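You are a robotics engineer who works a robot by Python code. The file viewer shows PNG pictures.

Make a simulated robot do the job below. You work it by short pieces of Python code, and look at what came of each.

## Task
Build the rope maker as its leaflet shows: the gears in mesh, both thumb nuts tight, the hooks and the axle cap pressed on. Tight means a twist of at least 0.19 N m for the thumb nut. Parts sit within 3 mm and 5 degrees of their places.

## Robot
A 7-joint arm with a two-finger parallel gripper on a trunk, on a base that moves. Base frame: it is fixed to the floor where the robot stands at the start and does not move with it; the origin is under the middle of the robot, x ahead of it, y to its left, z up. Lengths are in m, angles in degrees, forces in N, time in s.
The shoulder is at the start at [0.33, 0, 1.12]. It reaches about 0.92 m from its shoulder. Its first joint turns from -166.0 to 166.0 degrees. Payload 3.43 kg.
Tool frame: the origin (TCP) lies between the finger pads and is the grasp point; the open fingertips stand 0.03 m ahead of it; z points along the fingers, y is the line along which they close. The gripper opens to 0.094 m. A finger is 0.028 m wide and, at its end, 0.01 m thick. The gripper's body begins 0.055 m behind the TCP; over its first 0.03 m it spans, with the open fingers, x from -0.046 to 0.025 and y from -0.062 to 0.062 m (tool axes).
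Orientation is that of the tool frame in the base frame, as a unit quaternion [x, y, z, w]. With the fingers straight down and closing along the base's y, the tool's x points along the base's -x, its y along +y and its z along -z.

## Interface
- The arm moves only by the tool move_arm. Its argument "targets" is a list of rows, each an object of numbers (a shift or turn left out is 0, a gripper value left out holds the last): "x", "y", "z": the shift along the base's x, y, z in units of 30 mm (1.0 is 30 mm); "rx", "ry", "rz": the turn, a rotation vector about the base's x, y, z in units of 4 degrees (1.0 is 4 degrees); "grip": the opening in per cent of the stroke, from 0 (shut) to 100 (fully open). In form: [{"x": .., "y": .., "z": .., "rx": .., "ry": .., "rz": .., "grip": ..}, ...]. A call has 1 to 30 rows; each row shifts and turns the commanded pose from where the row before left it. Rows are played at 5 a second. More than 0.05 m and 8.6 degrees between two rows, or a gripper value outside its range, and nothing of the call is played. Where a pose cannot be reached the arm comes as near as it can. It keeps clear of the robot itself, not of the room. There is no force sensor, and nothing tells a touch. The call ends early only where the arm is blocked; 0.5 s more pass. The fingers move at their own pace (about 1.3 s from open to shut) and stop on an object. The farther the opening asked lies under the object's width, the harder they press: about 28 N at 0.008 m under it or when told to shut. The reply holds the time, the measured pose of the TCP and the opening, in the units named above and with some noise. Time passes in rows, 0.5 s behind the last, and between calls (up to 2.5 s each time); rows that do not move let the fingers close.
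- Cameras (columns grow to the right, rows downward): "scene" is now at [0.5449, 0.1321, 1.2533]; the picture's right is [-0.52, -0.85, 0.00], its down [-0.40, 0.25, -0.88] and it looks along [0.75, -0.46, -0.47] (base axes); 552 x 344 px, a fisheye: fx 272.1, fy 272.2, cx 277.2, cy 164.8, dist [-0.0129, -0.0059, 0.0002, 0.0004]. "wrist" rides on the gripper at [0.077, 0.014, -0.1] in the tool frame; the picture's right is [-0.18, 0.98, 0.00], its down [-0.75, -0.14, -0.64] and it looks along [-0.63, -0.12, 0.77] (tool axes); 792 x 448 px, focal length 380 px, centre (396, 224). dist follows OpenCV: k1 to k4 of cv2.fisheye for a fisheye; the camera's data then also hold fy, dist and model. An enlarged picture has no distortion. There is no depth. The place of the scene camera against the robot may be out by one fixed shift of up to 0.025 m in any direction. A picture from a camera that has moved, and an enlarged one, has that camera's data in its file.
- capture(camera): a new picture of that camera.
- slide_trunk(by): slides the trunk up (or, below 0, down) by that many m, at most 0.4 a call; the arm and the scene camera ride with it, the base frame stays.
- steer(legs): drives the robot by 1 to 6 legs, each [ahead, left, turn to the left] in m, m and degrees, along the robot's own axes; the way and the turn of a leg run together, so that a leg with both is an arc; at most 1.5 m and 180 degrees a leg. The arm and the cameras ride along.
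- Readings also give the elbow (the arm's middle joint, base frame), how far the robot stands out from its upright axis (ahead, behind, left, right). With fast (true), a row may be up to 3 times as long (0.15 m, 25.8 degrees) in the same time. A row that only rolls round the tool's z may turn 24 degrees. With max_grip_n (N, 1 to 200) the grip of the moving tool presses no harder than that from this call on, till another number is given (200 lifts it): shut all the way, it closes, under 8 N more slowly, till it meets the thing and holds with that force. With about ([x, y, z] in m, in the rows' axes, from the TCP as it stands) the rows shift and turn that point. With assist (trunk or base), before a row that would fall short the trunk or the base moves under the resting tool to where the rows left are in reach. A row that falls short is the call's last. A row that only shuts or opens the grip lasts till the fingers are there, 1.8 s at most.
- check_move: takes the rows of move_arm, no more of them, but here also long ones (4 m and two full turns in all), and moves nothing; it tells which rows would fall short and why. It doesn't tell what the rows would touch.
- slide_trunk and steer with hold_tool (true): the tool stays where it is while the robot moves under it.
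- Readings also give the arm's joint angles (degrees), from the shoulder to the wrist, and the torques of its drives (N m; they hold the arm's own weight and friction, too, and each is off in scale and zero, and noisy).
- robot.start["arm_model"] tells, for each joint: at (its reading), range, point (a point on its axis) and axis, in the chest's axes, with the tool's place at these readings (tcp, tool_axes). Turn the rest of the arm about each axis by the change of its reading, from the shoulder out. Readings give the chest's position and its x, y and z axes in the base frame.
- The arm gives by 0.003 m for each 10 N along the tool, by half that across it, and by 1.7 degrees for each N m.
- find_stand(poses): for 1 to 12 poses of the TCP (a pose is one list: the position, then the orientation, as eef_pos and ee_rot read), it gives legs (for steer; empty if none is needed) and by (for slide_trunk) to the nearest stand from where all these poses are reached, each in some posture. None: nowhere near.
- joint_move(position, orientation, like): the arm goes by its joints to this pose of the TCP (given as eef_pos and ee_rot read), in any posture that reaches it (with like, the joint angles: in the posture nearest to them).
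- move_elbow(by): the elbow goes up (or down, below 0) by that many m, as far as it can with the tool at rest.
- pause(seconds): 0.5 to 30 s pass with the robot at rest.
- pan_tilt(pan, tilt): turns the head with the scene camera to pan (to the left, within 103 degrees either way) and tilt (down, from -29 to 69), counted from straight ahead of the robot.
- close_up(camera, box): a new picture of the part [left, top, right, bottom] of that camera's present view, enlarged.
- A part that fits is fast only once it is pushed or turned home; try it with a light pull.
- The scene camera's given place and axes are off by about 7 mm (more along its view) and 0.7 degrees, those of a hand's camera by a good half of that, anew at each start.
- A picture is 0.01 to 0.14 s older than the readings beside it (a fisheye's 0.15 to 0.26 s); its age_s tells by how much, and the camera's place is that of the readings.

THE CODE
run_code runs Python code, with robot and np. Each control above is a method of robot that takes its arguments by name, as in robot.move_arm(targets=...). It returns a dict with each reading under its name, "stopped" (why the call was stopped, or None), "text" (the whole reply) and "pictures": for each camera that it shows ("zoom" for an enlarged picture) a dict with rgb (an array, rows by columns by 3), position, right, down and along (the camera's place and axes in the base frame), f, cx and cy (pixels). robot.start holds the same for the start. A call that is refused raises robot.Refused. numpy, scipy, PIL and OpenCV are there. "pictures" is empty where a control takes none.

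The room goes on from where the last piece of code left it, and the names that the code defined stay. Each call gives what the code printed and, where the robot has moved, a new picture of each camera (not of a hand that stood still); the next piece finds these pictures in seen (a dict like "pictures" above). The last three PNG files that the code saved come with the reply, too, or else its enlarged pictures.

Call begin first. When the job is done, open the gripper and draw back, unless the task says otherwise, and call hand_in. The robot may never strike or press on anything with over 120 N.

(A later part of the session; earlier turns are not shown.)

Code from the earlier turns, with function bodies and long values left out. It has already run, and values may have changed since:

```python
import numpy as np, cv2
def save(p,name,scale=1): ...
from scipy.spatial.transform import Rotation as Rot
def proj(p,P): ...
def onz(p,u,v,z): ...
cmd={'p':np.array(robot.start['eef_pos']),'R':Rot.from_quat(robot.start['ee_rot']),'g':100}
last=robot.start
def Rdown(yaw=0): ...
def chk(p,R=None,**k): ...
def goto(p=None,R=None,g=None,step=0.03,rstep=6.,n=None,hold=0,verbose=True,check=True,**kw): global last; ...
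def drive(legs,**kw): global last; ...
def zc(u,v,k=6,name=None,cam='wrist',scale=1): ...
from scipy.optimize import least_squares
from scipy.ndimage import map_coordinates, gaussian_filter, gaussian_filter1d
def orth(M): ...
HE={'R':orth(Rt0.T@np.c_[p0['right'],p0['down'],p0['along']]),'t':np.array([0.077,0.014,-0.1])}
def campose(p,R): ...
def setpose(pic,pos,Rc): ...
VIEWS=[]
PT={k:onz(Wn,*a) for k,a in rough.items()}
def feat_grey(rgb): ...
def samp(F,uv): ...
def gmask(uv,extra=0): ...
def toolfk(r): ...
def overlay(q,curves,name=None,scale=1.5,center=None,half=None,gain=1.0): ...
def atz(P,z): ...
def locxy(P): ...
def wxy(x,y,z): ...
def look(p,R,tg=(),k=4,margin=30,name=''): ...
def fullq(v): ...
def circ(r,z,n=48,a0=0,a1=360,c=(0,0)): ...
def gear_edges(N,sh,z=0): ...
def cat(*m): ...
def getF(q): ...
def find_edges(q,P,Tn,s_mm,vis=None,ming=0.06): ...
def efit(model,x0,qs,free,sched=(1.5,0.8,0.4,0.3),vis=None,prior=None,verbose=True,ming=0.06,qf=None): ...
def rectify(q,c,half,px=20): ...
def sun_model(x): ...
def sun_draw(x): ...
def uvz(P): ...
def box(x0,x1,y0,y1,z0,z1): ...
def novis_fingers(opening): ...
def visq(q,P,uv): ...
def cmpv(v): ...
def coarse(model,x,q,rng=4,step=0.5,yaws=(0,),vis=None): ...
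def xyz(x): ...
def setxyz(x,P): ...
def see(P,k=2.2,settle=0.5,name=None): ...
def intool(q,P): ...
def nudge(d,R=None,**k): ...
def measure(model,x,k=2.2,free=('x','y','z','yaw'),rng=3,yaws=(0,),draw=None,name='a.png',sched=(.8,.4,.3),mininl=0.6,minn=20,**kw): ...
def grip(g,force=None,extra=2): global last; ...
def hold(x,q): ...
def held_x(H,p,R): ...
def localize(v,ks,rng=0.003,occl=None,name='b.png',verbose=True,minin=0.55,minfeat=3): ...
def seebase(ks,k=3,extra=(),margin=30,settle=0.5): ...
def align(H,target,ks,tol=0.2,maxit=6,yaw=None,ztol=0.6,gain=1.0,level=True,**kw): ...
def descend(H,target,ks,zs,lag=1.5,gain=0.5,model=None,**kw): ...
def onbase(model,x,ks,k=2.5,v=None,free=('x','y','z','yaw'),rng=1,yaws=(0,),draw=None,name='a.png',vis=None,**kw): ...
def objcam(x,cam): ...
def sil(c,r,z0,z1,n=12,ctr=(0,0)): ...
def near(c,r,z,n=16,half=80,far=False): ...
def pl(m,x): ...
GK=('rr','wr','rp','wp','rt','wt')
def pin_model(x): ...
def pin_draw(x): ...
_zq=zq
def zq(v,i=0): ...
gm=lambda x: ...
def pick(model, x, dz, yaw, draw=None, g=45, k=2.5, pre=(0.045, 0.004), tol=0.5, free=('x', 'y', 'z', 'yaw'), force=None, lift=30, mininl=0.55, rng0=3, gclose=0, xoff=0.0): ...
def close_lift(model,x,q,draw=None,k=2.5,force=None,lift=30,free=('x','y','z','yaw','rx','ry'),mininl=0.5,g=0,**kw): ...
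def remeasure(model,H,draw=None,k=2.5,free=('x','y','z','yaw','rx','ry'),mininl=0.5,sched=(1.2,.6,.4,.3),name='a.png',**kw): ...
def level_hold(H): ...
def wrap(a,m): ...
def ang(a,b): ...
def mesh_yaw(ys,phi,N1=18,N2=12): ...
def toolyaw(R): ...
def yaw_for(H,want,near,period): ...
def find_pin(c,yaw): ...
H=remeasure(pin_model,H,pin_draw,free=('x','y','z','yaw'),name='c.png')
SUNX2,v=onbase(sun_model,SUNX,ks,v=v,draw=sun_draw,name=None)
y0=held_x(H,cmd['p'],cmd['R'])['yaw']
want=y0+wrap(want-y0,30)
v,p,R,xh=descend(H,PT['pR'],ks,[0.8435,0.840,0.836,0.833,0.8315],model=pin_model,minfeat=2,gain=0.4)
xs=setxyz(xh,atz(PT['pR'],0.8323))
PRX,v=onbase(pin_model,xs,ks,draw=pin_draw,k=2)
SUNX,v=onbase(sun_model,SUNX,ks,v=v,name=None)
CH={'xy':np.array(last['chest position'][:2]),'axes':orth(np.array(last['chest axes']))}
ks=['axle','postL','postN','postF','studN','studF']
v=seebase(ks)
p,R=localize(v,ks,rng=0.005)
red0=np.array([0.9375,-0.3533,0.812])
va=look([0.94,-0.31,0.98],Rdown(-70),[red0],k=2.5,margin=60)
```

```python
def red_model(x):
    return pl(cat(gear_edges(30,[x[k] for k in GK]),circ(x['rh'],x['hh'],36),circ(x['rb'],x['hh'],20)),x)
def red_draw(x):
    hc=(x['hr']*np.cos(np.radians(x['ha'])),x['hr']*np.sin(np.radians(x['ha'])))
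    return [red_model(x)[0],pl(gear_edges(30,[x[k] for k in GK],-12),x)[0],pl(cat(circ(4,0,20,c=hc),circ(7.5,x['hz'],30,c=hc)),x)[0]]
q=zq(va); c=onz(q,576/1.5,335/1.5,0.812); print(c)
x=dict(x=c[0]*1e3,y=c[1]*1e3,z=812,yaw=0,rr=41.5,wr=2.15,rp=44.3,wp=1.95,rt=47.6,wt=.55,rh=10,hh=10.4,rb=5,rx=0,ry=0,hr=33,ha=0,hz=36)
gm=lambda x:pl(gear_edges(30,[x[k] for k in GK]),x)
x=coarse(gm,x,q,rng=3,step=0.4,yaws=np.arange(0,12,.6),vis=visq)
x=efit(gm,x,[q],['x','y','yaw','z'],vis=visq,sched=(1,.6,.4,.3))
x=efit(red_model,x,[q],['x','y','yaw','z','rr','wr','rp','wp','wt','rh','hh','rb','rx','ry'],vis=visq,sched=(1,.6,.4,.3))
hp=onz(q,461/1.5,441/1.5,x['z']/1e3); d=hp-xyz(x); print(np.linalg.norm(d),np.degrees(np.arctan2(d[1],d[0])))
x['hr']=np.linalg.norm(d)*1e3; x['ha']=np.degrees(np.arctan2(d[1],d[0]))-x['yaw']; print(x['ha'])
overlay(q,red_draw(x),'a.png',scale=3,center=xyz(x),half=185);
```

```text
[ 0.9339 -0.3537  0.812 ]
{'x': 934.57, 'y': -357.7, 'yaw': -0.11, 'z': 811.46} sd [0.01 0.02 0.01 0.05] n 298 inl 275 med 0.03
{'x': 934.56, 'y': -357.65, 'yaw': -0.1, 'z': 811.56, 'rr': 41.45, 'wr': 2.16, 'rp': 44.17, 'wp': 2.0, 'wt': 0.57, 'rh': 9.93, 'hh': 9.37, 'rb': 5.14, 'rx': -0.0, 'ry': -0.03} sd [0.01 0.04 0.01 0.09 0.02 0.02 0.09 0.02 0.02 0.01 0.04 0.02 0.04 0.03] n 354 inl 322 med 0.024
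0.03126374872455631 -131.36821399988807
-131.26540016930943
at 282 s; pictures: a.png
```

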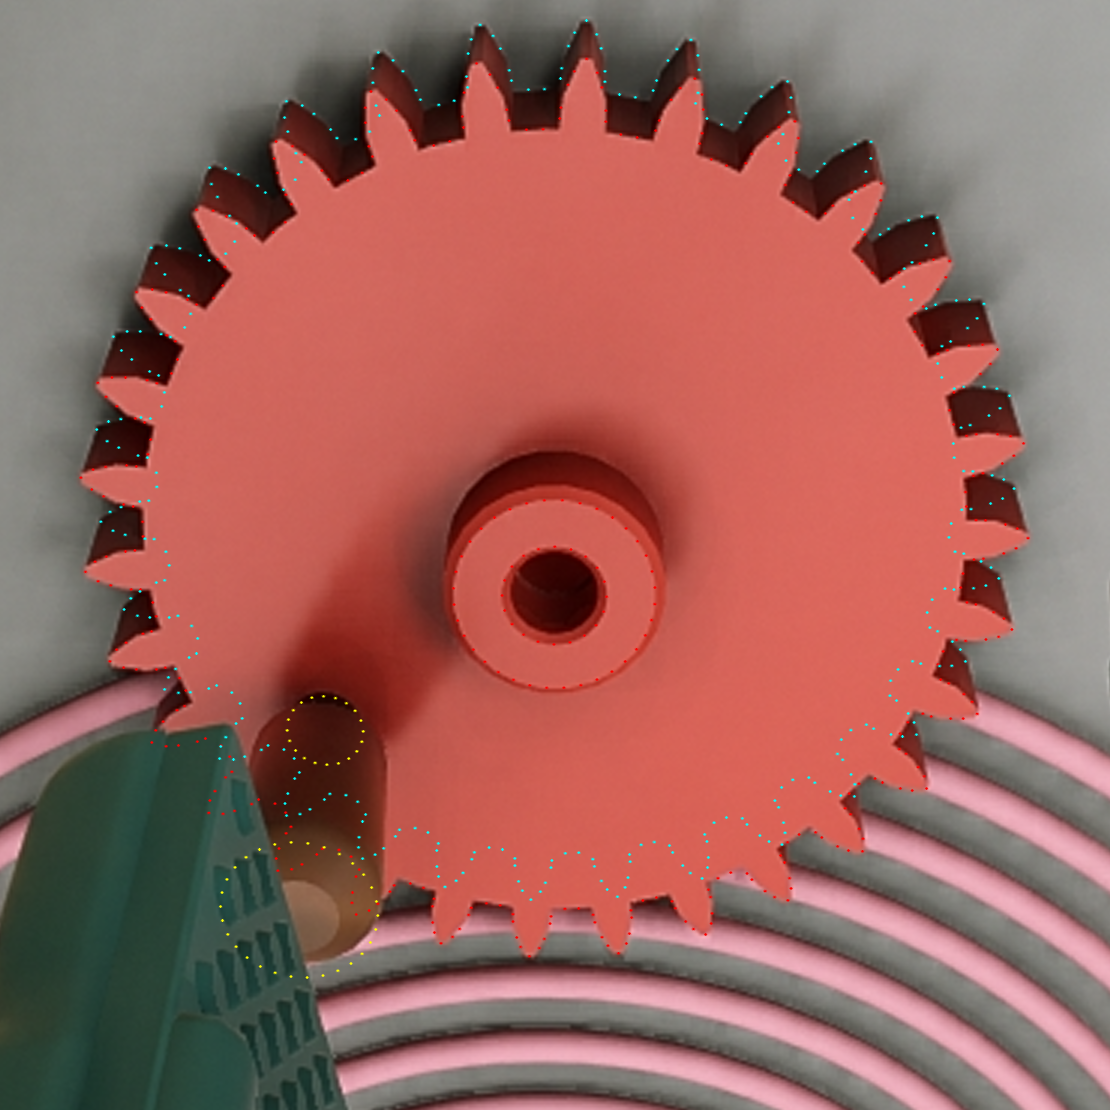

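```python
x.update(rx=0,ry=0,hz=33,ha=-132+0.1,hr=31.5); RED=dict(x)
goto(atz(xyz(x),0.96),Rdown(-131.5),verbose=True)
x,q=pick(red_model,x,0.0308,-131.5,draw=red_draw,g=40,k=1.8,pre=(0.055,0.02,0.004))
```

```text
t=284.5 p=[ 0.9338 -0.3566  0.9603] dp(mm)=[-0.8  1.1  0.3] dR=[-0.1  -0.05 -0.09] open=0.0425 q=[113.0, 92.3, -86.7, 71.2, -88.9, 93.7, -90.2] tq=[-0.54, 21.01, 10.06, 1.38, 0.66, 0.14, -0.17]
{'x': 935.26, 'y': -357.14, 'z': 811.55, 'yaw': 0.03} sd [0.01 0.01 0.03 0.01] n 308 inl 280 med 0.025
in tool [ 0.42  1.96 86.98] open 0.0378 nvis 327
{'x': 934.55, 'y': -357.69, 'z': 811.96, 'yaw': -0.1} sd [0.01 0.01 0.03 0.01] n 276 inl 263 med 0.031
in tool [-0.27 -1.73 51.59] open 0.0378 nvis 294
{'x': 935.05, 'y': -357.72, 'z': 811.68, 'yaw': -0.05} sd [0.01 0.01 0.03 0.01] n 259 inl 237 med 0.034
in tool [-0.3   0.7  35.02] open 0.0378 nvis 283
{'x': 935.11, 'y': -357.65, 'z': 811.92, 'yaw': 0.02} sd [0.01 0.01 0.03 0.01] n 255 inl 232 med 0.04
in tool [ 0.56 -0.11 30.62] open 0.0378 nvis 281
{'x': 935.63, 'y': -357.37, 'z': 811.86, 'yaw': 0.11} sd [0.01 0.01 0.03 0.01] n 250 inl 235 med 0.038
in tool [ 0.45  1.18 30.33] open 0.0378 nvis 284
{'x': 935.2, 'y': -357.38, 'z': 811.72, 'yaw': 0.01} sd [0.01 0.01 0.03 0.01] n 261 inl 235 med 0.034
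in tool [-0.14  0.28 31.02] open 0.0378 nvis 282
at 293 s; pictures: scene, wrist, a.png
```

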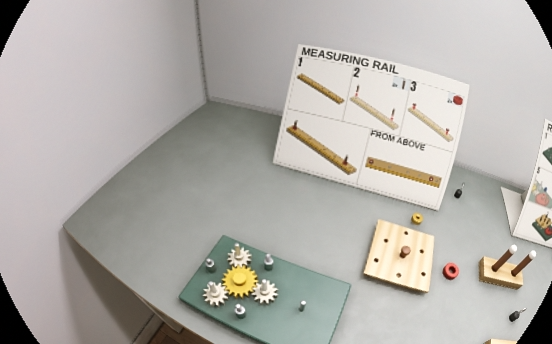

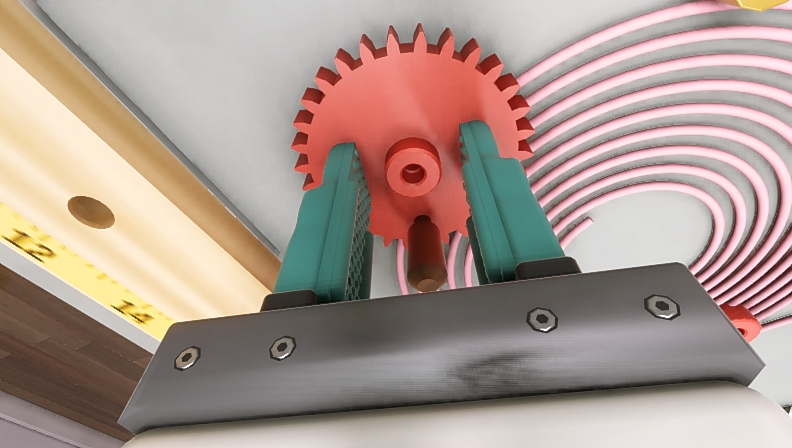

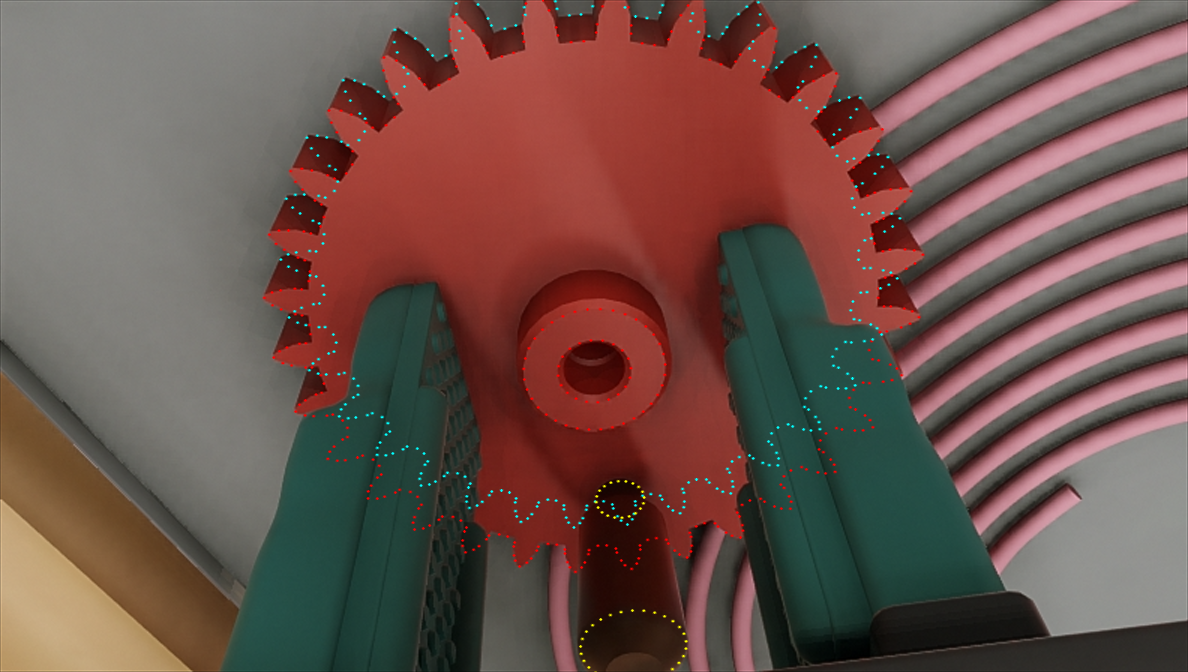

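```python
H=close_lift(red_model,x,q,red_draw,k=1.8)
goto(atz(cmd['p'],1.0),verbose=False)
goto([1.08,0.1,1.0],Rdown(-115),verbose=False)
goto([1.14,0.36,1.0],Rdown(-115),verbose=False)
goto([1.205,0.50,0.96],Rdown(-115),step=0.02)
H=remeasure(red_model,H,red_draw,k=1.8,name='c.png')
ks=['axle','postL','postN','postF','studN','studF']
v=seebase(ks); p,R=localize(v,ks,minfeat=2)
```

```text
t=294.0 p=[ 0.9356 -0.3574  0.8424] dp(mm)=[-0.9  1.2  1.8] dR=[-0.1  -0.05  0.02] open=0.0211 q=[112.4, 82.7, -92.2, 69.7, -96.1, 85.3, -90.9] tq=[-0.68, 21.28, 9.89, 2.3, 0.6, 0.19, -0.15]
{'x': 935.09, 'y': -357.16, 'z': 840.0, 'yaw': -0.01, 'rx': 0.02, 'ry': -0.14} sd [0.01 0.01 0.03 0.01 0.03 0.04] n 278 inl 239 med 0.039
held at [-0.158   0.0426 30.7939] axis in tool [-0.0002  0.0002 -1.    ] nvis 300 open 0.0211
t=305.8 p=[1.2041 0.4976 0.963 ] dp(mm)=[-0.9 -2.4  3. ] dR=[0.04 0.16 0.25] open=0.0211 q=[9.3, 103.4, -98.1, 86.0, -76.0, 83.2, 9.5] tq=[-0.12, 19.91, 10.9, 0.23, 0.54, 0.01, -0.14]
{'x': 1203.65, 'y': 498.49, 'z': 933.22, 'yaw': 16.78, 'rx': 0.07, 'ry': -0.01} sd [0.01 0.01 0.03 0.01 0.04 0.03] n 274 inl 228 med 0.038
held at [-0.1178  0.028  30.7344] axis in tool [ 0.      0.0005 -1.    ] nvis 301 open 0.0211
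Traceback (most recent call last):
  File "code59", line 8, in <module>
    v=seebase(ks); p,R=localize(v,ks,minfeat=2)
                       ~~~~~~~~^^^^^^^^^^^^^^^^
  File "code37", line 27, in localize
    save(v['full'],'b.png'); raise RuntimeError('too few features '+str(list(obs)))
                             ^^^^^^^^^^^^^^^^^^^^^^^^^^^^^^^^^^^^^^^^^^^^^^^^^^^^^^
RuntimeError: too few features []
at 307 s; pictures: scene, wrist, a.png, c.png, b.png
```

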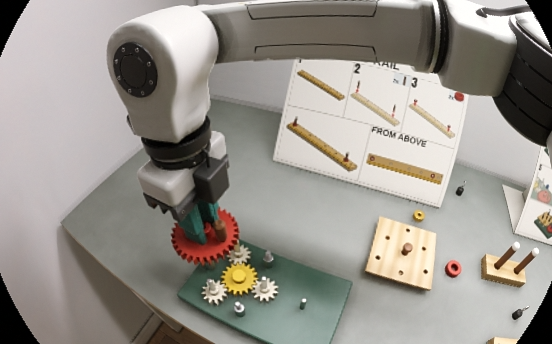

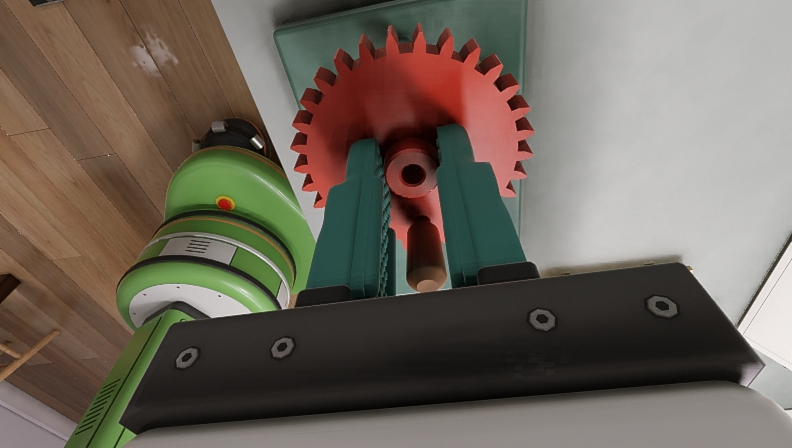

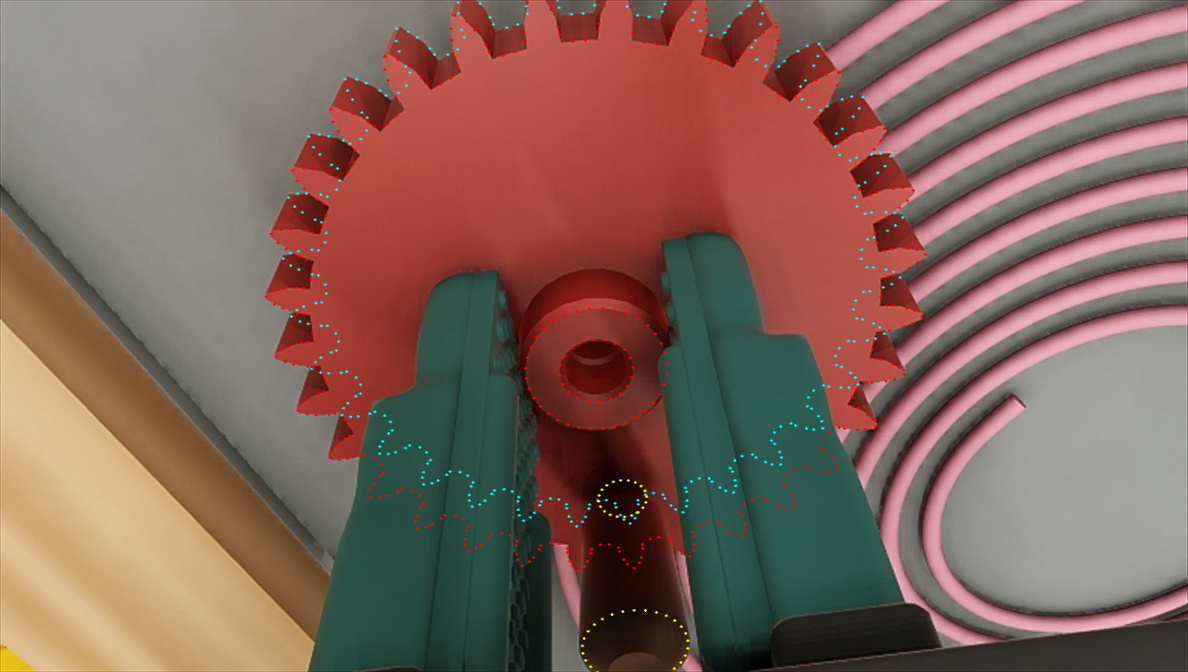

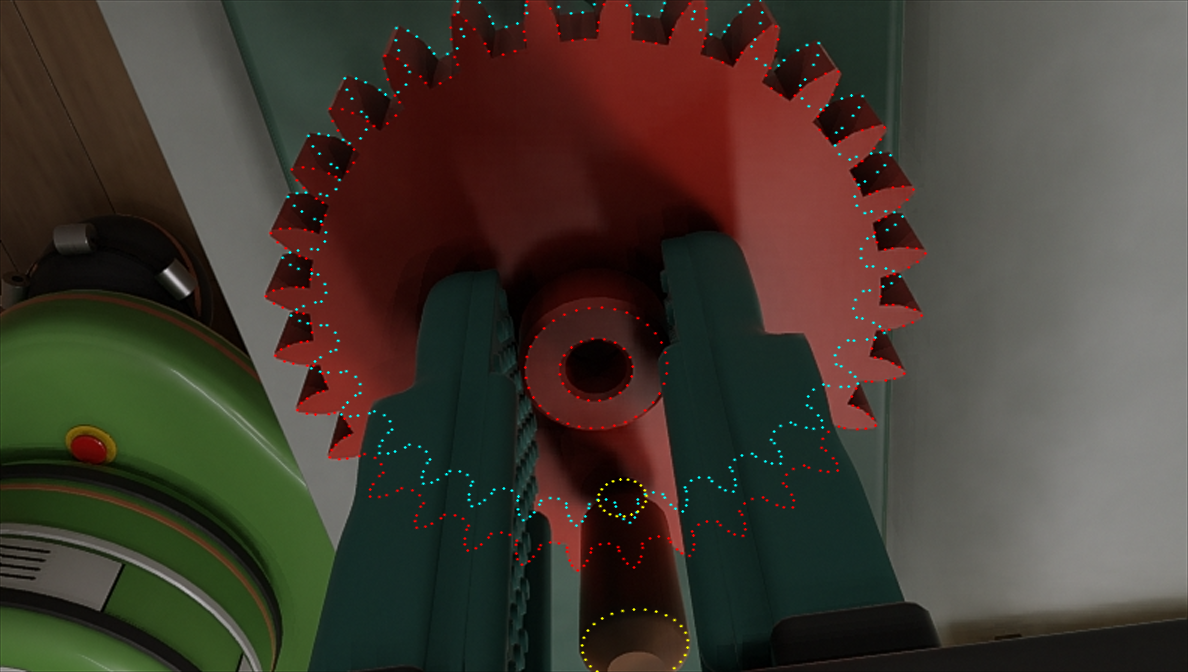

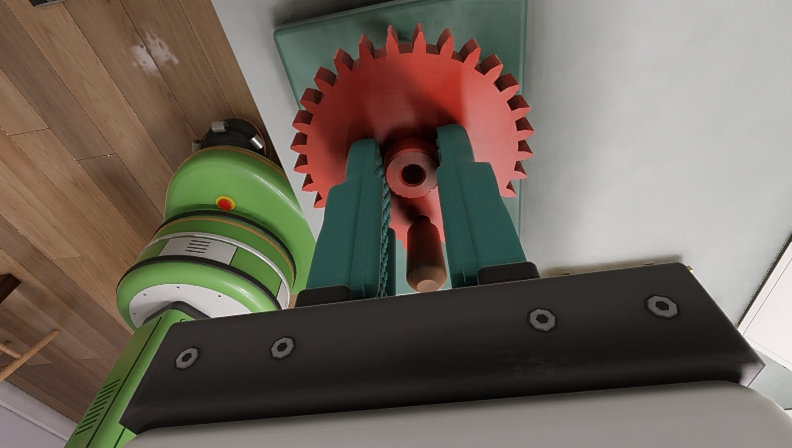

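```python
def base_edges(b,cam,n=40):
    c=np.r_[locxy(cam),cam[2]*1e3]; P=[];Tn=[];use=[]; rb=b['rb']; zc_=b['zt']-rb
    for ax,val,sg,lo,hi in ((0,b['x0'],-1,-68,68),(0,b['x1'],1,-68,68),(1,b['y0'],-1,-74,163),(1,b['y1'],1,-74,163)):
        d=np.array([(c[ax]-(val-sg*rb))*sg,c[2]-zc_]); a=np.arctan2(d[1],d[0])-np.arccos(rb/np.linalg.norm(d))
        w=val-sg*rb+sg*rb*np.cos(a); z=zc_+rb*np.sin(a); t=np.linspace(lo,hi,n)
        xy=(0*t+w,t) if ax==0 else (t,0*t+w); Q=wxy(xy[0],xy[1],z*1e-3); P.append(Q); Tn.append(np.repeat([Q[1]-Q[0]],n,0)); use+= [d[0]<-8]*n
    return np.vstack(P),np.vstack(Tn),np.array(use)
def featg(rgb): return feat_grey(rgb)
def edge_obs(q,P,Tn,ok,s_mm=1.5):
    uv=proj(q,P); t=proj(q,P+Tn/np.linalg.norm(Tn,axis=1)[:,None]*1e-4)-uv; t/=np.linalg.norm(t,axis=1)[:,None]; n=np.c_[-t[:,1],t[:,0]]
    ctr=proj(q,P+(wxy(44,0,0.82)-P)*0.01)-uv; n*=-np.sign((n*ctr).sum(1))[:,None]
    depth=(P-q['position'])@q['along']; ppm=q['f']/depth*1e-3; s=max(3,s_mm*np.median(ppm[ok]) if ok.any() else 3)
    ts=np.arange(-s-3,s+3,0.25); a=q['rgb'].astype(np.float32)+4; F=(a[...,0]-a[...,1])/(a[...,0]+a[...,1]); Hh,Ww=F.shape
    pr=sum(samp(F,uv[:,None]+n[:,None]*ts[None,:,None]+t[:,None]*o) for o in (-2,-1,0,1,2))/5
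    L=sum(samp(np.sqrt(a[...,0]),uv[:,None]+n[:,None]*ts[None,:,None]+t[:,None]*o) for o in (-2,-1,0,1,2))/5
    g=gaussian_filter1d(L,3,axis=1,order=1,mode='nearest'); j=g[:,8:-8].argmax(1)+8; i=np.arange(len(P))
    den=g[i,j-1]-2*g[i,j]+g[i,j+1]; off=(0.5*(g[i,j-1]-g[i,j+1])/np.minimum(den,-1e-9)).clip(-1,1)
    good=ok&(depth>0.03)&(uv[:,0]>s+5)&(uv[:,0]<Ww-s-5)&(uv[:,1]>s+5)&(uv[:,1]<Hh-s-5)&(pr[:,:4].mean(1)<-0.045)&(abs(pr[:,-4:].mean(1))<0.025)&(g[i,j]>0.04)
    return good,uv+n*(ts[j]+off*.25)[:,None],n,ppm
BE=dict(x0=-79.5,x1=168.5,y0=-74,y1=74,zt=820.3,rb=2.5)
cal=[v for v in VIEWS if v['name']=='cal']
for s in (3,1.5):
    E=[]
    for v in cal:
        q=_zq(v,None); P,Tn,use=base_edges(BE,q['position']); E.append((q,)+edge_obs(q,P,Tn,use&visq(q,P,None)&np.array([not gmask(u,6) for u in proj(q,P)]),s))
    keys=['x0','x1','y0','y1','zt','rb']
    def rs(y,det=False):
        b=dict(zip(keys,y)); o=[((proj(q,base_edges(b,q['position'])[0])-e)*n).sum(1)[ok]/ppm[ok] for q,ok,e,n,ppm in E]
        return o if det else np.r_[np.concatenate(o),(y[4]-820.3)*3,(y[5]-2.5)*.3]
    o=least_squares(rs,[BE[k] for k in keys],loss='cauchy',f_scale=0.15); BE=dict(zip(keys,o.x)); print(BE,len(o.fun),np.median(abs(o.fun)))
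print([(len(r),round(float(np.median(r)),2)) for r in rs(o.x,True) if len(r)])
```

```text
{'x0': np.float64(-79.5288541782841), 'x1': np.float64(169.662344356418), 'y0': np.float64(-74.77297185741664), 'y1': np.float64(74.62099587834332), 'zt': np.float64(819.7186530391741), 'rb': np.float64(2.596986308579133)} 1457 0.0755576277371735
{'x0': np.float64(-79.52640141160794), 'x1': np.float64(169.65882483849518), 'y0': np.float64(-74.77082796260282), 'y1': np.float64(74.61467265926998), 'zt': np.float64(819.6980298722395), 'rb': np.float64(2.5574702875374498)} 1447 0.07511776848098213
[(75, 0.04), (84, 0.06), (63, -0.06), (77, -0.01), (54, -0.05), (63, 0.06), (73, -0.03), (38, -0.05), (83, -0.04), (78, -0.04), (96, -0.06), (79, -0.01), (80, -0.0), (67, 0.14), (50, 0.18), (100, -0.01), (53, 0.08), (67, -0.05), (63, -0.04), (53, 0.08), (49, 0.08)]
at 307 s; pictures: none, as the robot has not moved
```

```python
_localize=localize
def loc_edges(v,ks=(),verbose=True,name='b.png',s0=3,**kw):
    pos0,Rc0=campose(*toolfk(v['r'])); pose=(pos0,Rc0)
    def ps(d): return pos0+d[:3]*1e-3,Rot.from_rotvec(d[3:]*1e-3).as_matrix()@Rc0
    d=np.zeros(6)
    for s in (s0,1.2):
        v['pos'],v['Rc']=pose; E=[]
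        P,Tn,use=base_edges(BE,pose[0],60); done=np.zeros(len(P),bool)
        for i in list(range(len(v['z'])))+[None]:
            q=_zq(v,i); ok,e,n,ppm=edge_obs(q,P,Tn,use&~done&visq(q,P,None),s); done|=ok; E.append((q,ok,e,n,ppm))
        def rs(d,det=False):
            o=np.concatenate([((proj(setpose(q,*ps(d)),P)-e)*n).sum(1)[ok]/ppm[ok] for q,ok,e,n,ppm in E])
            r=o/0.12; r=np.sign(r)*np.sqrt(np.log1p(r*r))*0.6
            return o if det else np.r_[r,d[:2]/10,d[2]/0.8,d[3:5]/1.3,d[5]/10]
        o=least_squares(rs,d); d=o.x; pose=ps(d)
    cnt=done.reshape(4,-1).sum(1); v['pos'],v['Rc']=pose; v['obs']={k:0 for k in range(4) if cnt[k]>4}
    M=pose[1]@HE['R'].T; p=pose[0]-M@HE['t']
    if verbose: print('edges',cnt,'med',round(np.median(abs(rs(d,True))),3),'tool-fk',np.round((p-toolfk(v['r'])[0])*1e3,2),'rot',np.round(d[3:]*.0573,2))
    if name: overlay(_zq(v,None),[P[done]],name,scale=1)
    if cnt[:2].sum()<5 or cnt[2:].sum()<5: raise RuntimeError('few edges '+str(cnt))
    return p,Rot.from_matrix(M)
want=mesh_yaw(PRX['yaw'],ang('pR','axle'),12,30); ty=yaw_for(H,want,-115,12); print(want,ty)
goto(atz(PT['axle'],0.95),Rdown(ty),step=0.02)
goto(atz(PT['axle'],0.905),step=0.01)
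v=seebase(['axle']); p,R=loc_edges(v); xh=held_x(H,p,R); print((xyz(xh)-PT['axle'])*1e3,xh['yaw'],wrap(xh['yaw']-want,12))
```

```text
-4.288655240291661 -111.8376531910069
t=308.7 p=[1.1382 0.3621 0.9528] dp(mm)=[-0.9  1.3  2.8] dR=[0.   0.   0.08] open=0.0211 q=[32.2, 105.0, -95.2, 113.3, -78.1, 79.4, 10.8] tq=[-0.64, 15.79, 10.02, 0.27, 0.57, 0.12, -0.17]
t=310.0 p=[1.1378 0.3636 0.9065] dp(mm)=[-1.3  2.8  1.5] dR=[0.   0.   0.08] open=0.0211 q=[30.8, 101.5, -100.0, 113.6, -83.3, 76.4, 12.6] tq=[0.21, 15.39, 9.82, 0.74, 0.54, 0.01, -0.16]
edges [ 0  5 27  4] med 0.014 tool-fk [-0.05  0.45  0.04] rot [ 0.  -0.   0.1]
[-1.6531  1.9912 25.6564] 19.95142894392901 0.24008418422067024
at 311 s; pictures: scene, wrist, b.png
```

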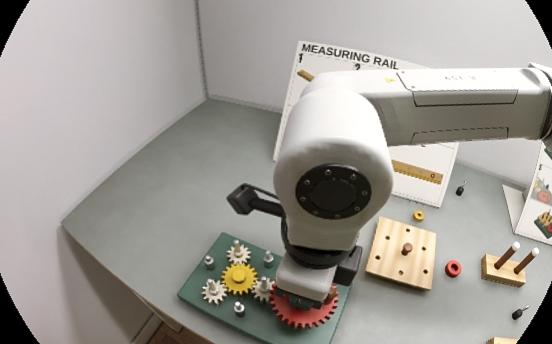

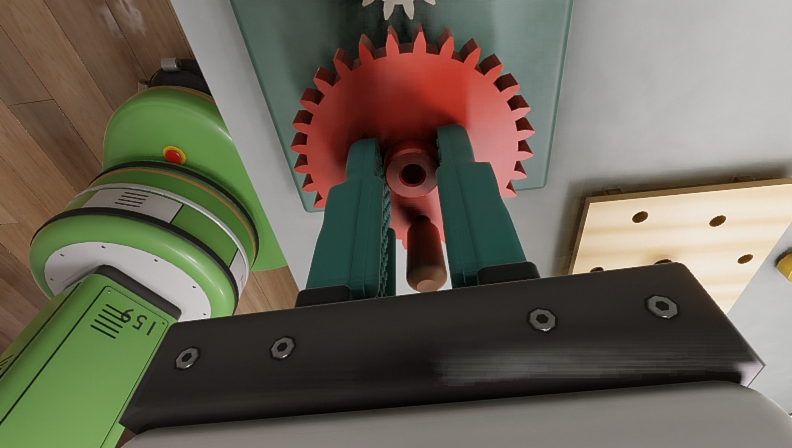

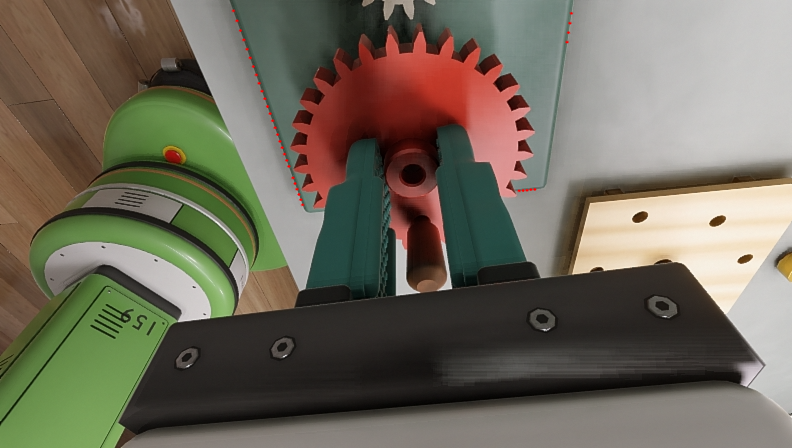

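```python
def edge_obs(q,P,Tn,ok,s_mm=1.5):
    uv=proj(q,P); t=proj(q,P+Tn/np.linalg.norm(Tn,axis=1)[:,None]*1e-4)-uv; t/=np.linalg.norm(t,axis=1)[:,None]; n=np.c_[-t[:,1],t[:,0]]
    ctr=proj(q,P+(wxy(44,0,0.82)-P)*0.01)-uv; n*=-np.sign((n*ctr).sum(1))[:,None]
    depth=(P-q['position'])@q['along']; ppm=q['f']/depth*1e-3; Hh,Ww=q['rgb'].shape[:2]
    ok=ok&(depth>0.03)&(uv[:,0]>0)&(uv[:,0]<Ww)&(uv[:,1]>0)&(uv[:,1]<Hh)
    s=max(3,s_mm*np.median(ppm[ok]) if ok.any() else 3)
    ts=np.arange(-s-3,s+3,0.25); a=q['rgb'].astype(np.float32)+4; F=(a[...,0]-a[...,1])/(a[...,0]+a[...,1])
    pr=sum(samp(F,uv[:,None]+n[:,None]*ts[None,:,None]+t[:,None]*o) for o in (-2,-1,0,1,2))/5
    L=sum(samp(np.sqrt(a[...,0]),uv[:,None]+n[:,None]*ts[None,:,None]+t[:,None]*o) for o in (-2,-1,0,1,2))/5
    g=gaussian_filter1d(L,3,axis=1,order=1,mode='nearest'); j=g[:,8:-8].argmax(1)+8; i=np.arange(len(P))
    den=g[i,j-1]-2*g[i,j]+g[i,j+1]; off=(0.5*(g[i,j-1]-g[i,j+1])/np.minimum(den,-1e-9)).clip(-1,1)
    good=ok&(uv[:,0]>s+5)&(uv[:,0]<Ww-s-5)&(uv[:,1]>s+5)&(uv[:,1]<Hh-s-5)&(pr[:,:4].mean(1)<-0.028)&(abs(pr[:,-4:].mean(1))<0.022)&(g[i,j]>0.025)
    return good,uv+n*(ts[j]+off*.25)[:,None],n,ppm
PT['c1']=wxy(160,-70,0.82);PT['c2']=wxy(160,70,0.82)
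localize=loc_edges
ks=['c1','c2']
y0=held_x(H,cmd['p'],cmd['R'])['yaw']; want=y0+wrap(want-y0,12)
v,p,R,xh=align(H,atz(PT['axle'],0.8668),ks,tol=0.45,yaw=want,gain=0.9,maxit=6,ztol=1.0)
loc_edges(v)
v,p,R,xh=descend(H,PT['axle'],ks,[0.8635,0.860,0.854,0.847],model=red_model,gain=0.4)
overlay(zq(v,-1),red_draw(xh),'a.png');
```

```text
err [ 1.77 -1.89 -9.78] tilt 0.01 -0.05 yaw 19.88 cmd-act [ 1.8  -2.01 -2.31] 3
err [-0.49 -0.34 -1.24] tilt 0.07 -0.07 yaw 19.87 cmd-act [ 1.14 -2.13 -2.57] 3
err [ 0.25  0.71 -0.53] tilt 0.1 -0.01 yaw 19.34 cmd-act [ 1.4  -1.37 -2.97] 3
err [ 0.03 -0.39  0.24] tilt 0.06 0.01 yaw 19.86 cmd-act [ 1.39 -1.85 -2.68] 3
edges [ 0 10 28 23] med 0.046 tool-fk [0.47 0.22 0.03] rot [ 0.05 -0.03 -0.07]
z 862.77 (aim 863.5) xy err [-0.36  0.5 ] yaw 19.86 cmd-act [ 0.94 -1.05 -1.98] tq [0.07, 16.54, 9.79, 1.03, 0.45, 0.17, -0.15] slip [ 0.01  0.01 -0.04] dyaw 0.01 tilt 0.18 0.07 inl 209
z 860.62 (aim 860.0) xy err [-0.18  0.36] yaw 19.88 cmd-act [ 1.01 -0.89 -2.6 ] tq [0.59, 16.06, 9.26, 0.94, 0.29, 0.45, -0.16] slip [ 0.01  0.01 -0.04] dyaw 0.02 tilt 0.36 -0.01 inl 209
z 852.98 (aim 854.0) xy err [-0.27  0.15] yaw 19.86 cmd-act [ 0.83 -1.11 -1.59] tq [-0.19, 16.37, 10.02, 1.35, 0.62, 0.07, -0.14] slip [ 0.01  0.02 -0.04] dyaw 0.02 tilt 0.09 0.00 inl 210
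z 848.24 (aim 847.0) xy err [-0.2   0.31] yaw 19.91 cmd-act [ 0.8  -0.74 -2.83] tq [1.04, 16.34, 8.77, 0.99, 0.14, 0.6, -0.15] slip [ 0.02  0.01 -0.06] dyaw 0.01 tilt 0.37 0.02 inl 211
at 320 s; pictures: scene, wrist, b.png, a.png
```

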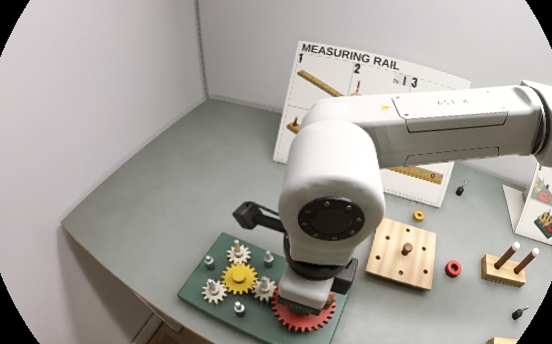

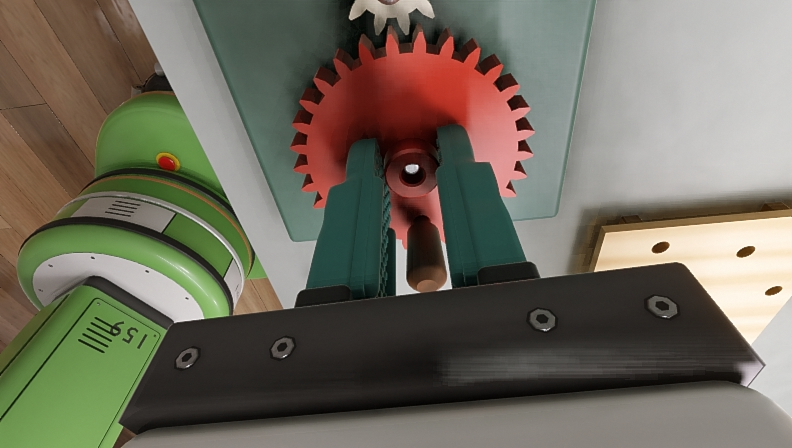

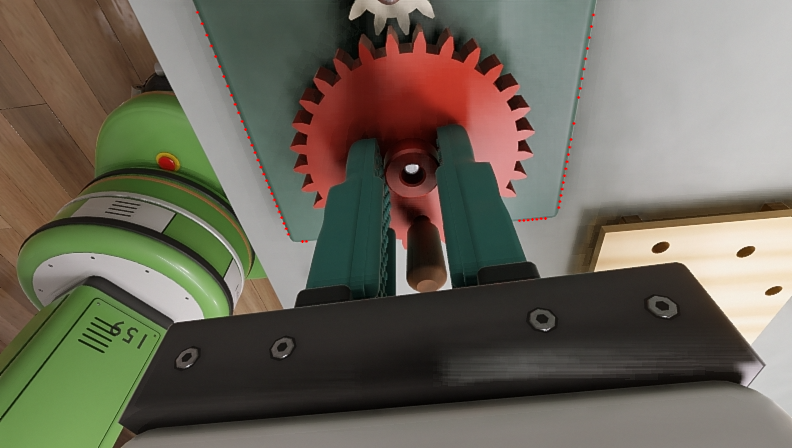

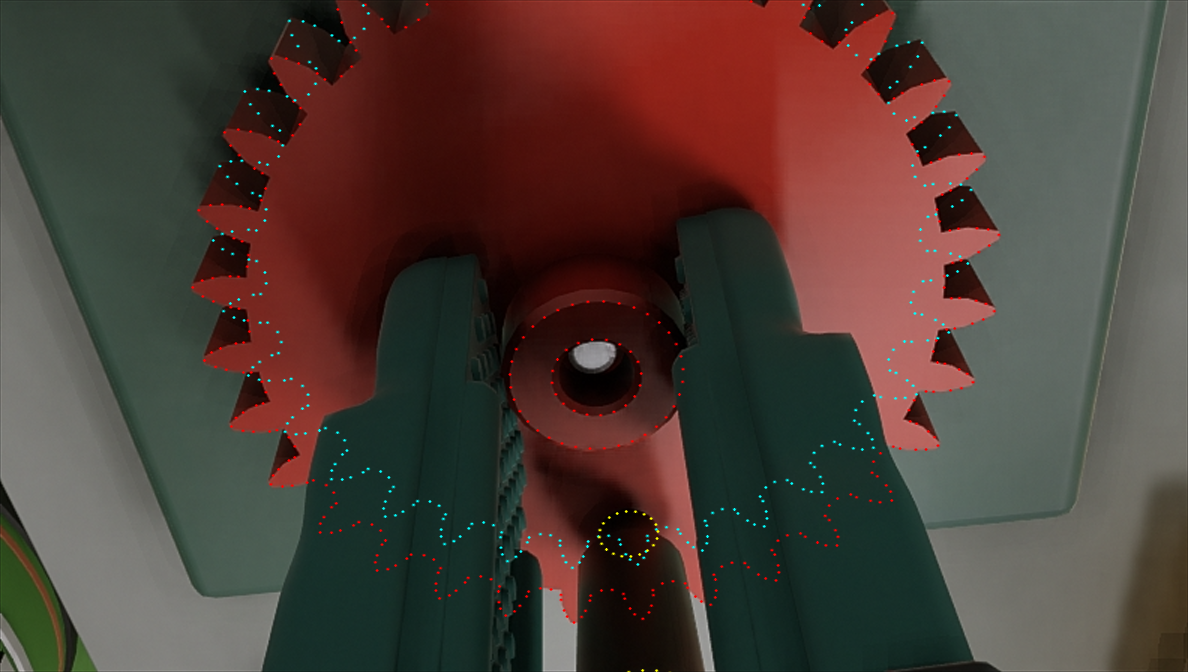

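```python
nudge([0.2,-0.5,0],verbose=False)
v,p,R,xh=descend(H,PT['axle'],ks,[0.8425,0.838,0.834,0.8318],model=red_model,gain=0.1,lag=1.8)
overlay(zq(v,-1),red_draw(xh),'a.png'); z=zc(390,40,4,'c.png')
```

```text
z 841.02 (aim 842.5) xy err [-0.21  0.32] yaw 19.85 cmd-act [ 0.95 -1.32 -1.31] tq [0.03, 16.64, 10.03, 1.21, 0.47, 0.13, -0.16] slip [ 0.01  0.01 -0.05] dyaw 0.01 tilt 0.14 0.06 inl 207
z 837.48 (aim 838.0) xy err [-0.43  0.1 ] yaw 19.86 cmd-act [ 0.73 -1.48 -0.79] tq [-0.18, 16.3, 10.23, 1.18, 0.44, 0.04, -0.15] slip [ 0.01  0.01 -0.05] dyaw 0.01 tilt 0.17 0.05 inl 201
z 835.26 (aim 834.0) xy err [0.1  0.28] yaw 19.87 cmd-act [ 1.26 -1.26 -2.05] tq [0.35, 15.9, 9.18, 1.83, 0.61, 0.47, -0.14] slip [ 0.02  0.01 -0.05] dyaw -0.00 tilt 0.22 -0.01 inl 204
z 832.79 (aim 831.8) xy err [0.01 0.32] yaw 19.89 cmd-act [ 1.16 -1.13 -3.04] tq [0.62, 16.49, 8.91, 1.56, 0.4, 0.51, -0.13] slip [ 0.02  0.01 -0.05] dyaw -0.00 tilt 0.32 0.01 inl 204
at 326 s; pictures: scene, wrist, b.png, a.png, c.png
```

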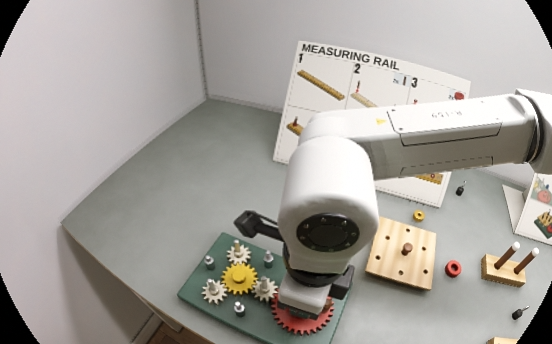

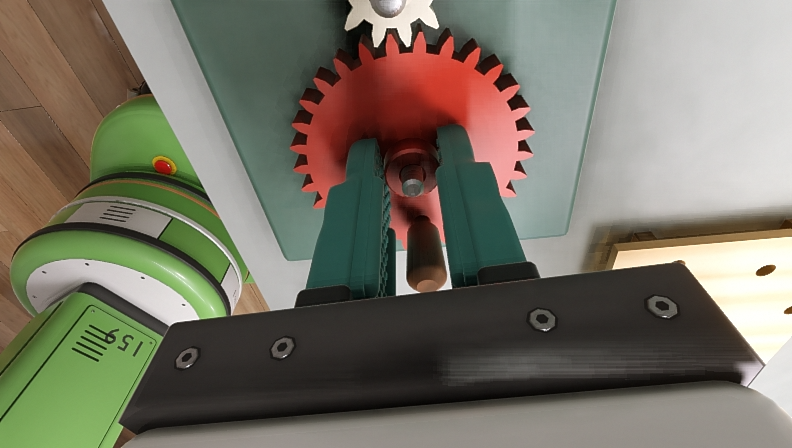

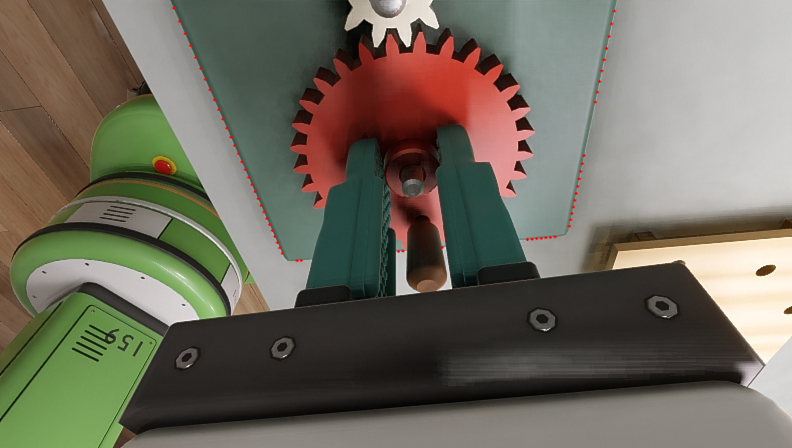

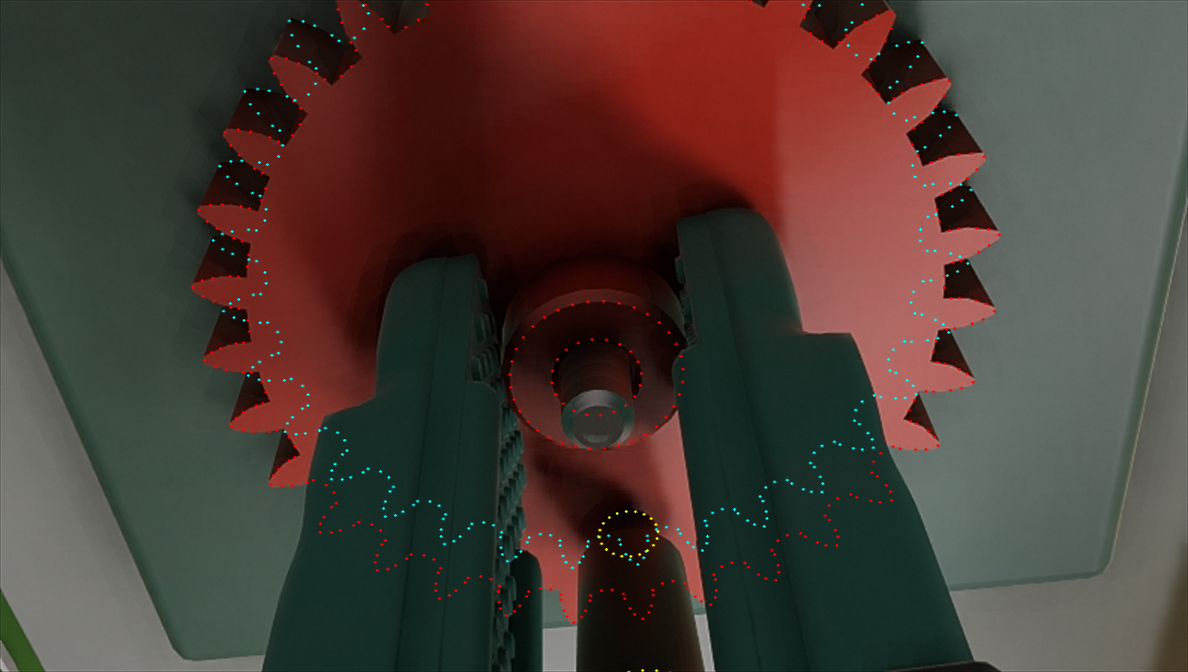

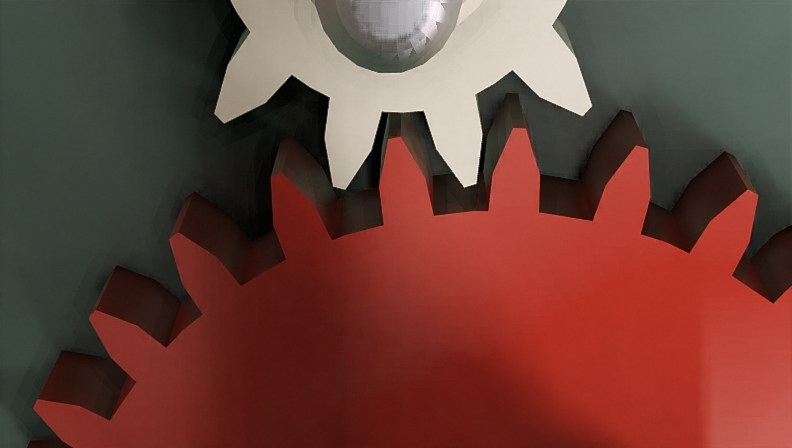

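```python
nudge([0,-0.3,0.3],verbose=False); grip(38)
nudge([0,0,30],step=0.008,verbose=False)
goto([1.14,0.39,0.96],step=0.015)
goto([1.12,0.41,0.97],Rdown(-40),step=0.015)
localize=_localize
ks=['postL','postN','postF','studN','studF']
v=seebase(ks); localize(v,ks,minfeat=2)
xs=dict(xh); xs.update(rx=0,ry=0)
REDX,v=onbase(red_model,xs,ks,v=v,draw=red_draw,k=2); print((xyz(REDX)-PT['axle'])*1e3)
q=zq(v,None)
vv=VIEWS[20]; cap0=onz(fullq(vv),116,74,0.81); print(cap0)
for yw in (-25,-70,-115,-160,30): print(yw,chk(cap0+[0,0,0.1],Rdown(yw)),'|',chk(cap0+[0,0,0.025],Rdown(yw)))
```

```text
t=327.4 p=[1.1391 0.3605 0.8635] dp(mm)=[-1.1  1.5  2.7] dR=[0.19 0.13 0.19] open=0.0353 q=[30.1, 97.8, -104.4, 112.8, -88.2, 73.6, 12.9] tq=[-0.39, 15.79, 9.71, 1.67, 0.54, 0.07, -0.14]
t=330.1 p=[1.1376 0.3917 0.9616] dp(mm)=[-2.4  1.7  1.6] dR=[0.25 0.03 0.03] open=0.0353 q=[27.5, 105.6, -94.7, 110.5, -76.8, 80.1, 12.7] tq=[-0.48, 15.53, 9.81, 0.11, 0.55, 0.09, -0.13]
t=332.9 p=[1.119  0.4112 0.9703] dp(mm)=[-1.   1.2  0.3] dR=[0.15 0.07 0.12] open=0.0353 q=[24.3, 101.5, -89.7, 111.5, -79.1, 85.9, -53.4] tq=[-0.45, 15.89, 9.99, 0.69, 0.64, 0.09, -0.12]
loc ['postL', 'postN', 'studN'] maxpx 0.06 tool-fk [-0.16 -0.65 -0.92] rot(deg) [-0.03  0.09  0.  ]
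{'x': 1138.87, 'y': 360.64, 'z': 832.61, 'yaw': 19.89} sd [0.01 0.02 0.04 0.01] n 321 inl 290 med 0.035
[ -0.1996  -0.18   -18.4461]
[1.0324 0.2914 0.81  ]
-25 every row is in reach | every row is in reach
-70 every row is in reach | every row is in reach
-115 every row is in reach | every row is in reach
-160 every row is in reach | every row is in reach
30 every row is in reach | every row is in reach
at 333 s; pictures: scene, wrist, b.png, a.png
```

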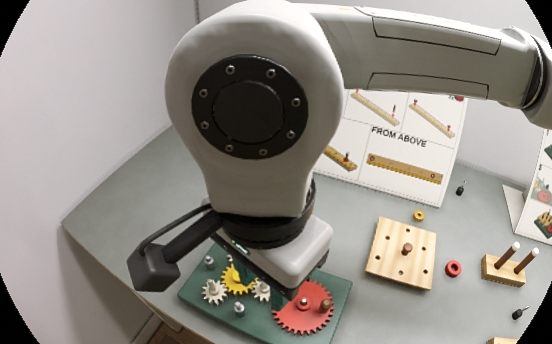

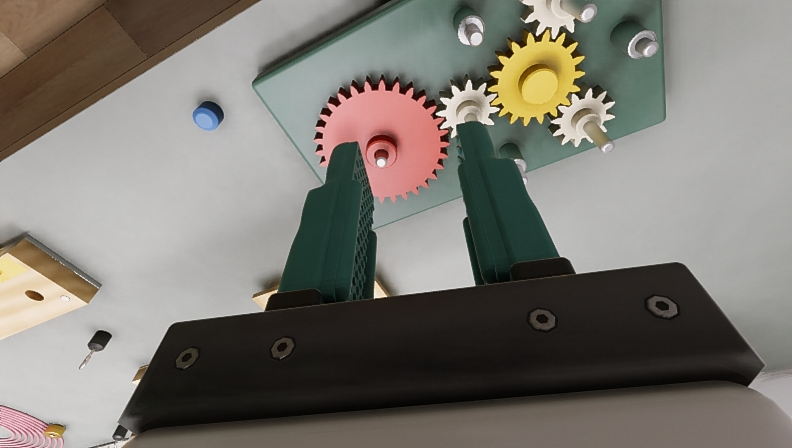

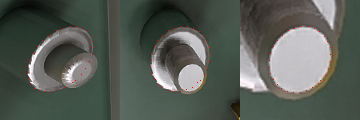

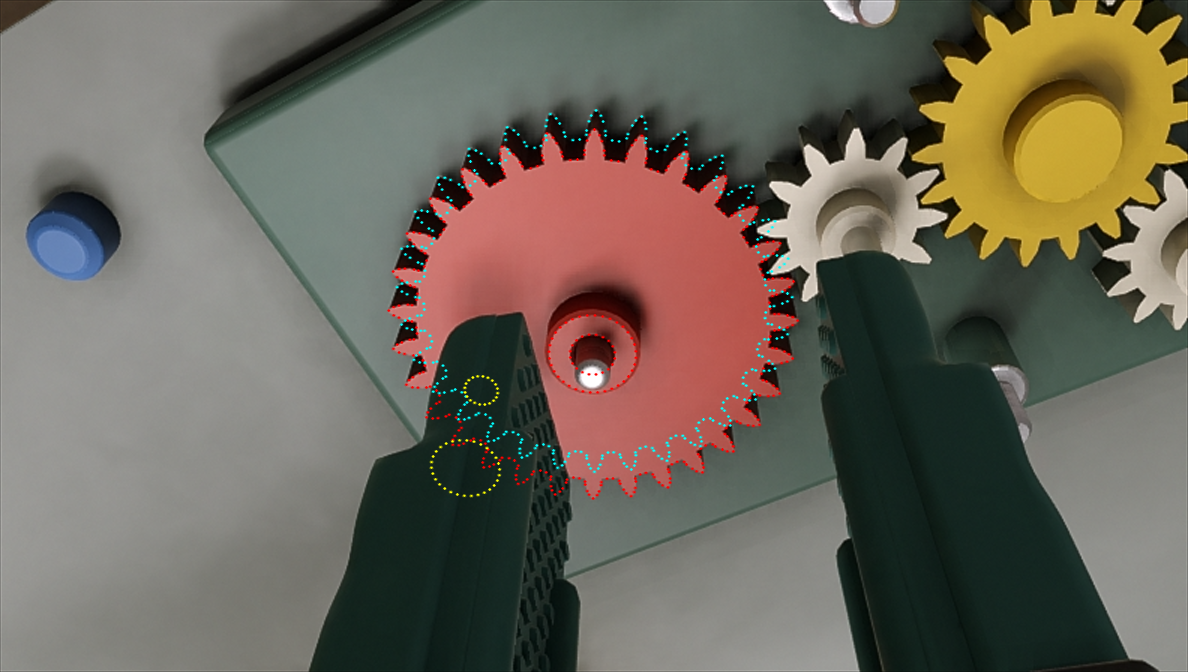

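```python
goto([1.09,0.33,0.95],Rdown(-60),verbose=False)
va=look(atz(cap0,0.88),Rdown(-25),[cap0],k=5); save(va['z'][0],'a.png',1.5)
vb=look(atz(cap0,0.88),Rdown(-115),[cap0],k=5); save(vb['z'][0],'b.png',1.5)
vc=look(atz(cap0,0.88),Rdown(-200),[cap0],k=5); save(vc['z'][0],'c.png',1.5)
```

```text
t=336.7 p=[1.0304 0.293  0.8819] dp(mm)=[-2.   1.6  1.9] dR=[-0.02 -0.11 -0.07] open=0.0353 q=[43.2, 95.8, -99.1, 136.9, -92.9, 79.6, -61.5] tq=[-0.45, 13.11, 8.16, 2.06, 0.59, 0.11, -0.12]
t=340.7 p=[1.032  0.2926 0.8806] dp(mm)=[-0.4  1.2  0.6] dR=[0.04 0.16 0.25] open=0.0353 q=[43.8, 93.0, -96.5, 136.7, -92.5, 83.3, 27.4] tq=[-0.27, 12.95, 8.21, 2.23, 0.56, 0.06, -0.18]
t=344.5 p=[1.032  0.2928 0.8807] dp(mm)=[-0.4  1.4  0.7] dR=[0.04 0.23 0.08] open=0.0353 q=[44.0, 90.6, -95.7, 136.6, -93.5, 85.5, 112.4] tq=[-0.37, 13.5, 8.2, 2.38, 0.57, 0.09, -0.18]
at 345 s; pictures: scene, wrist, a.png, b.png, c.png
```

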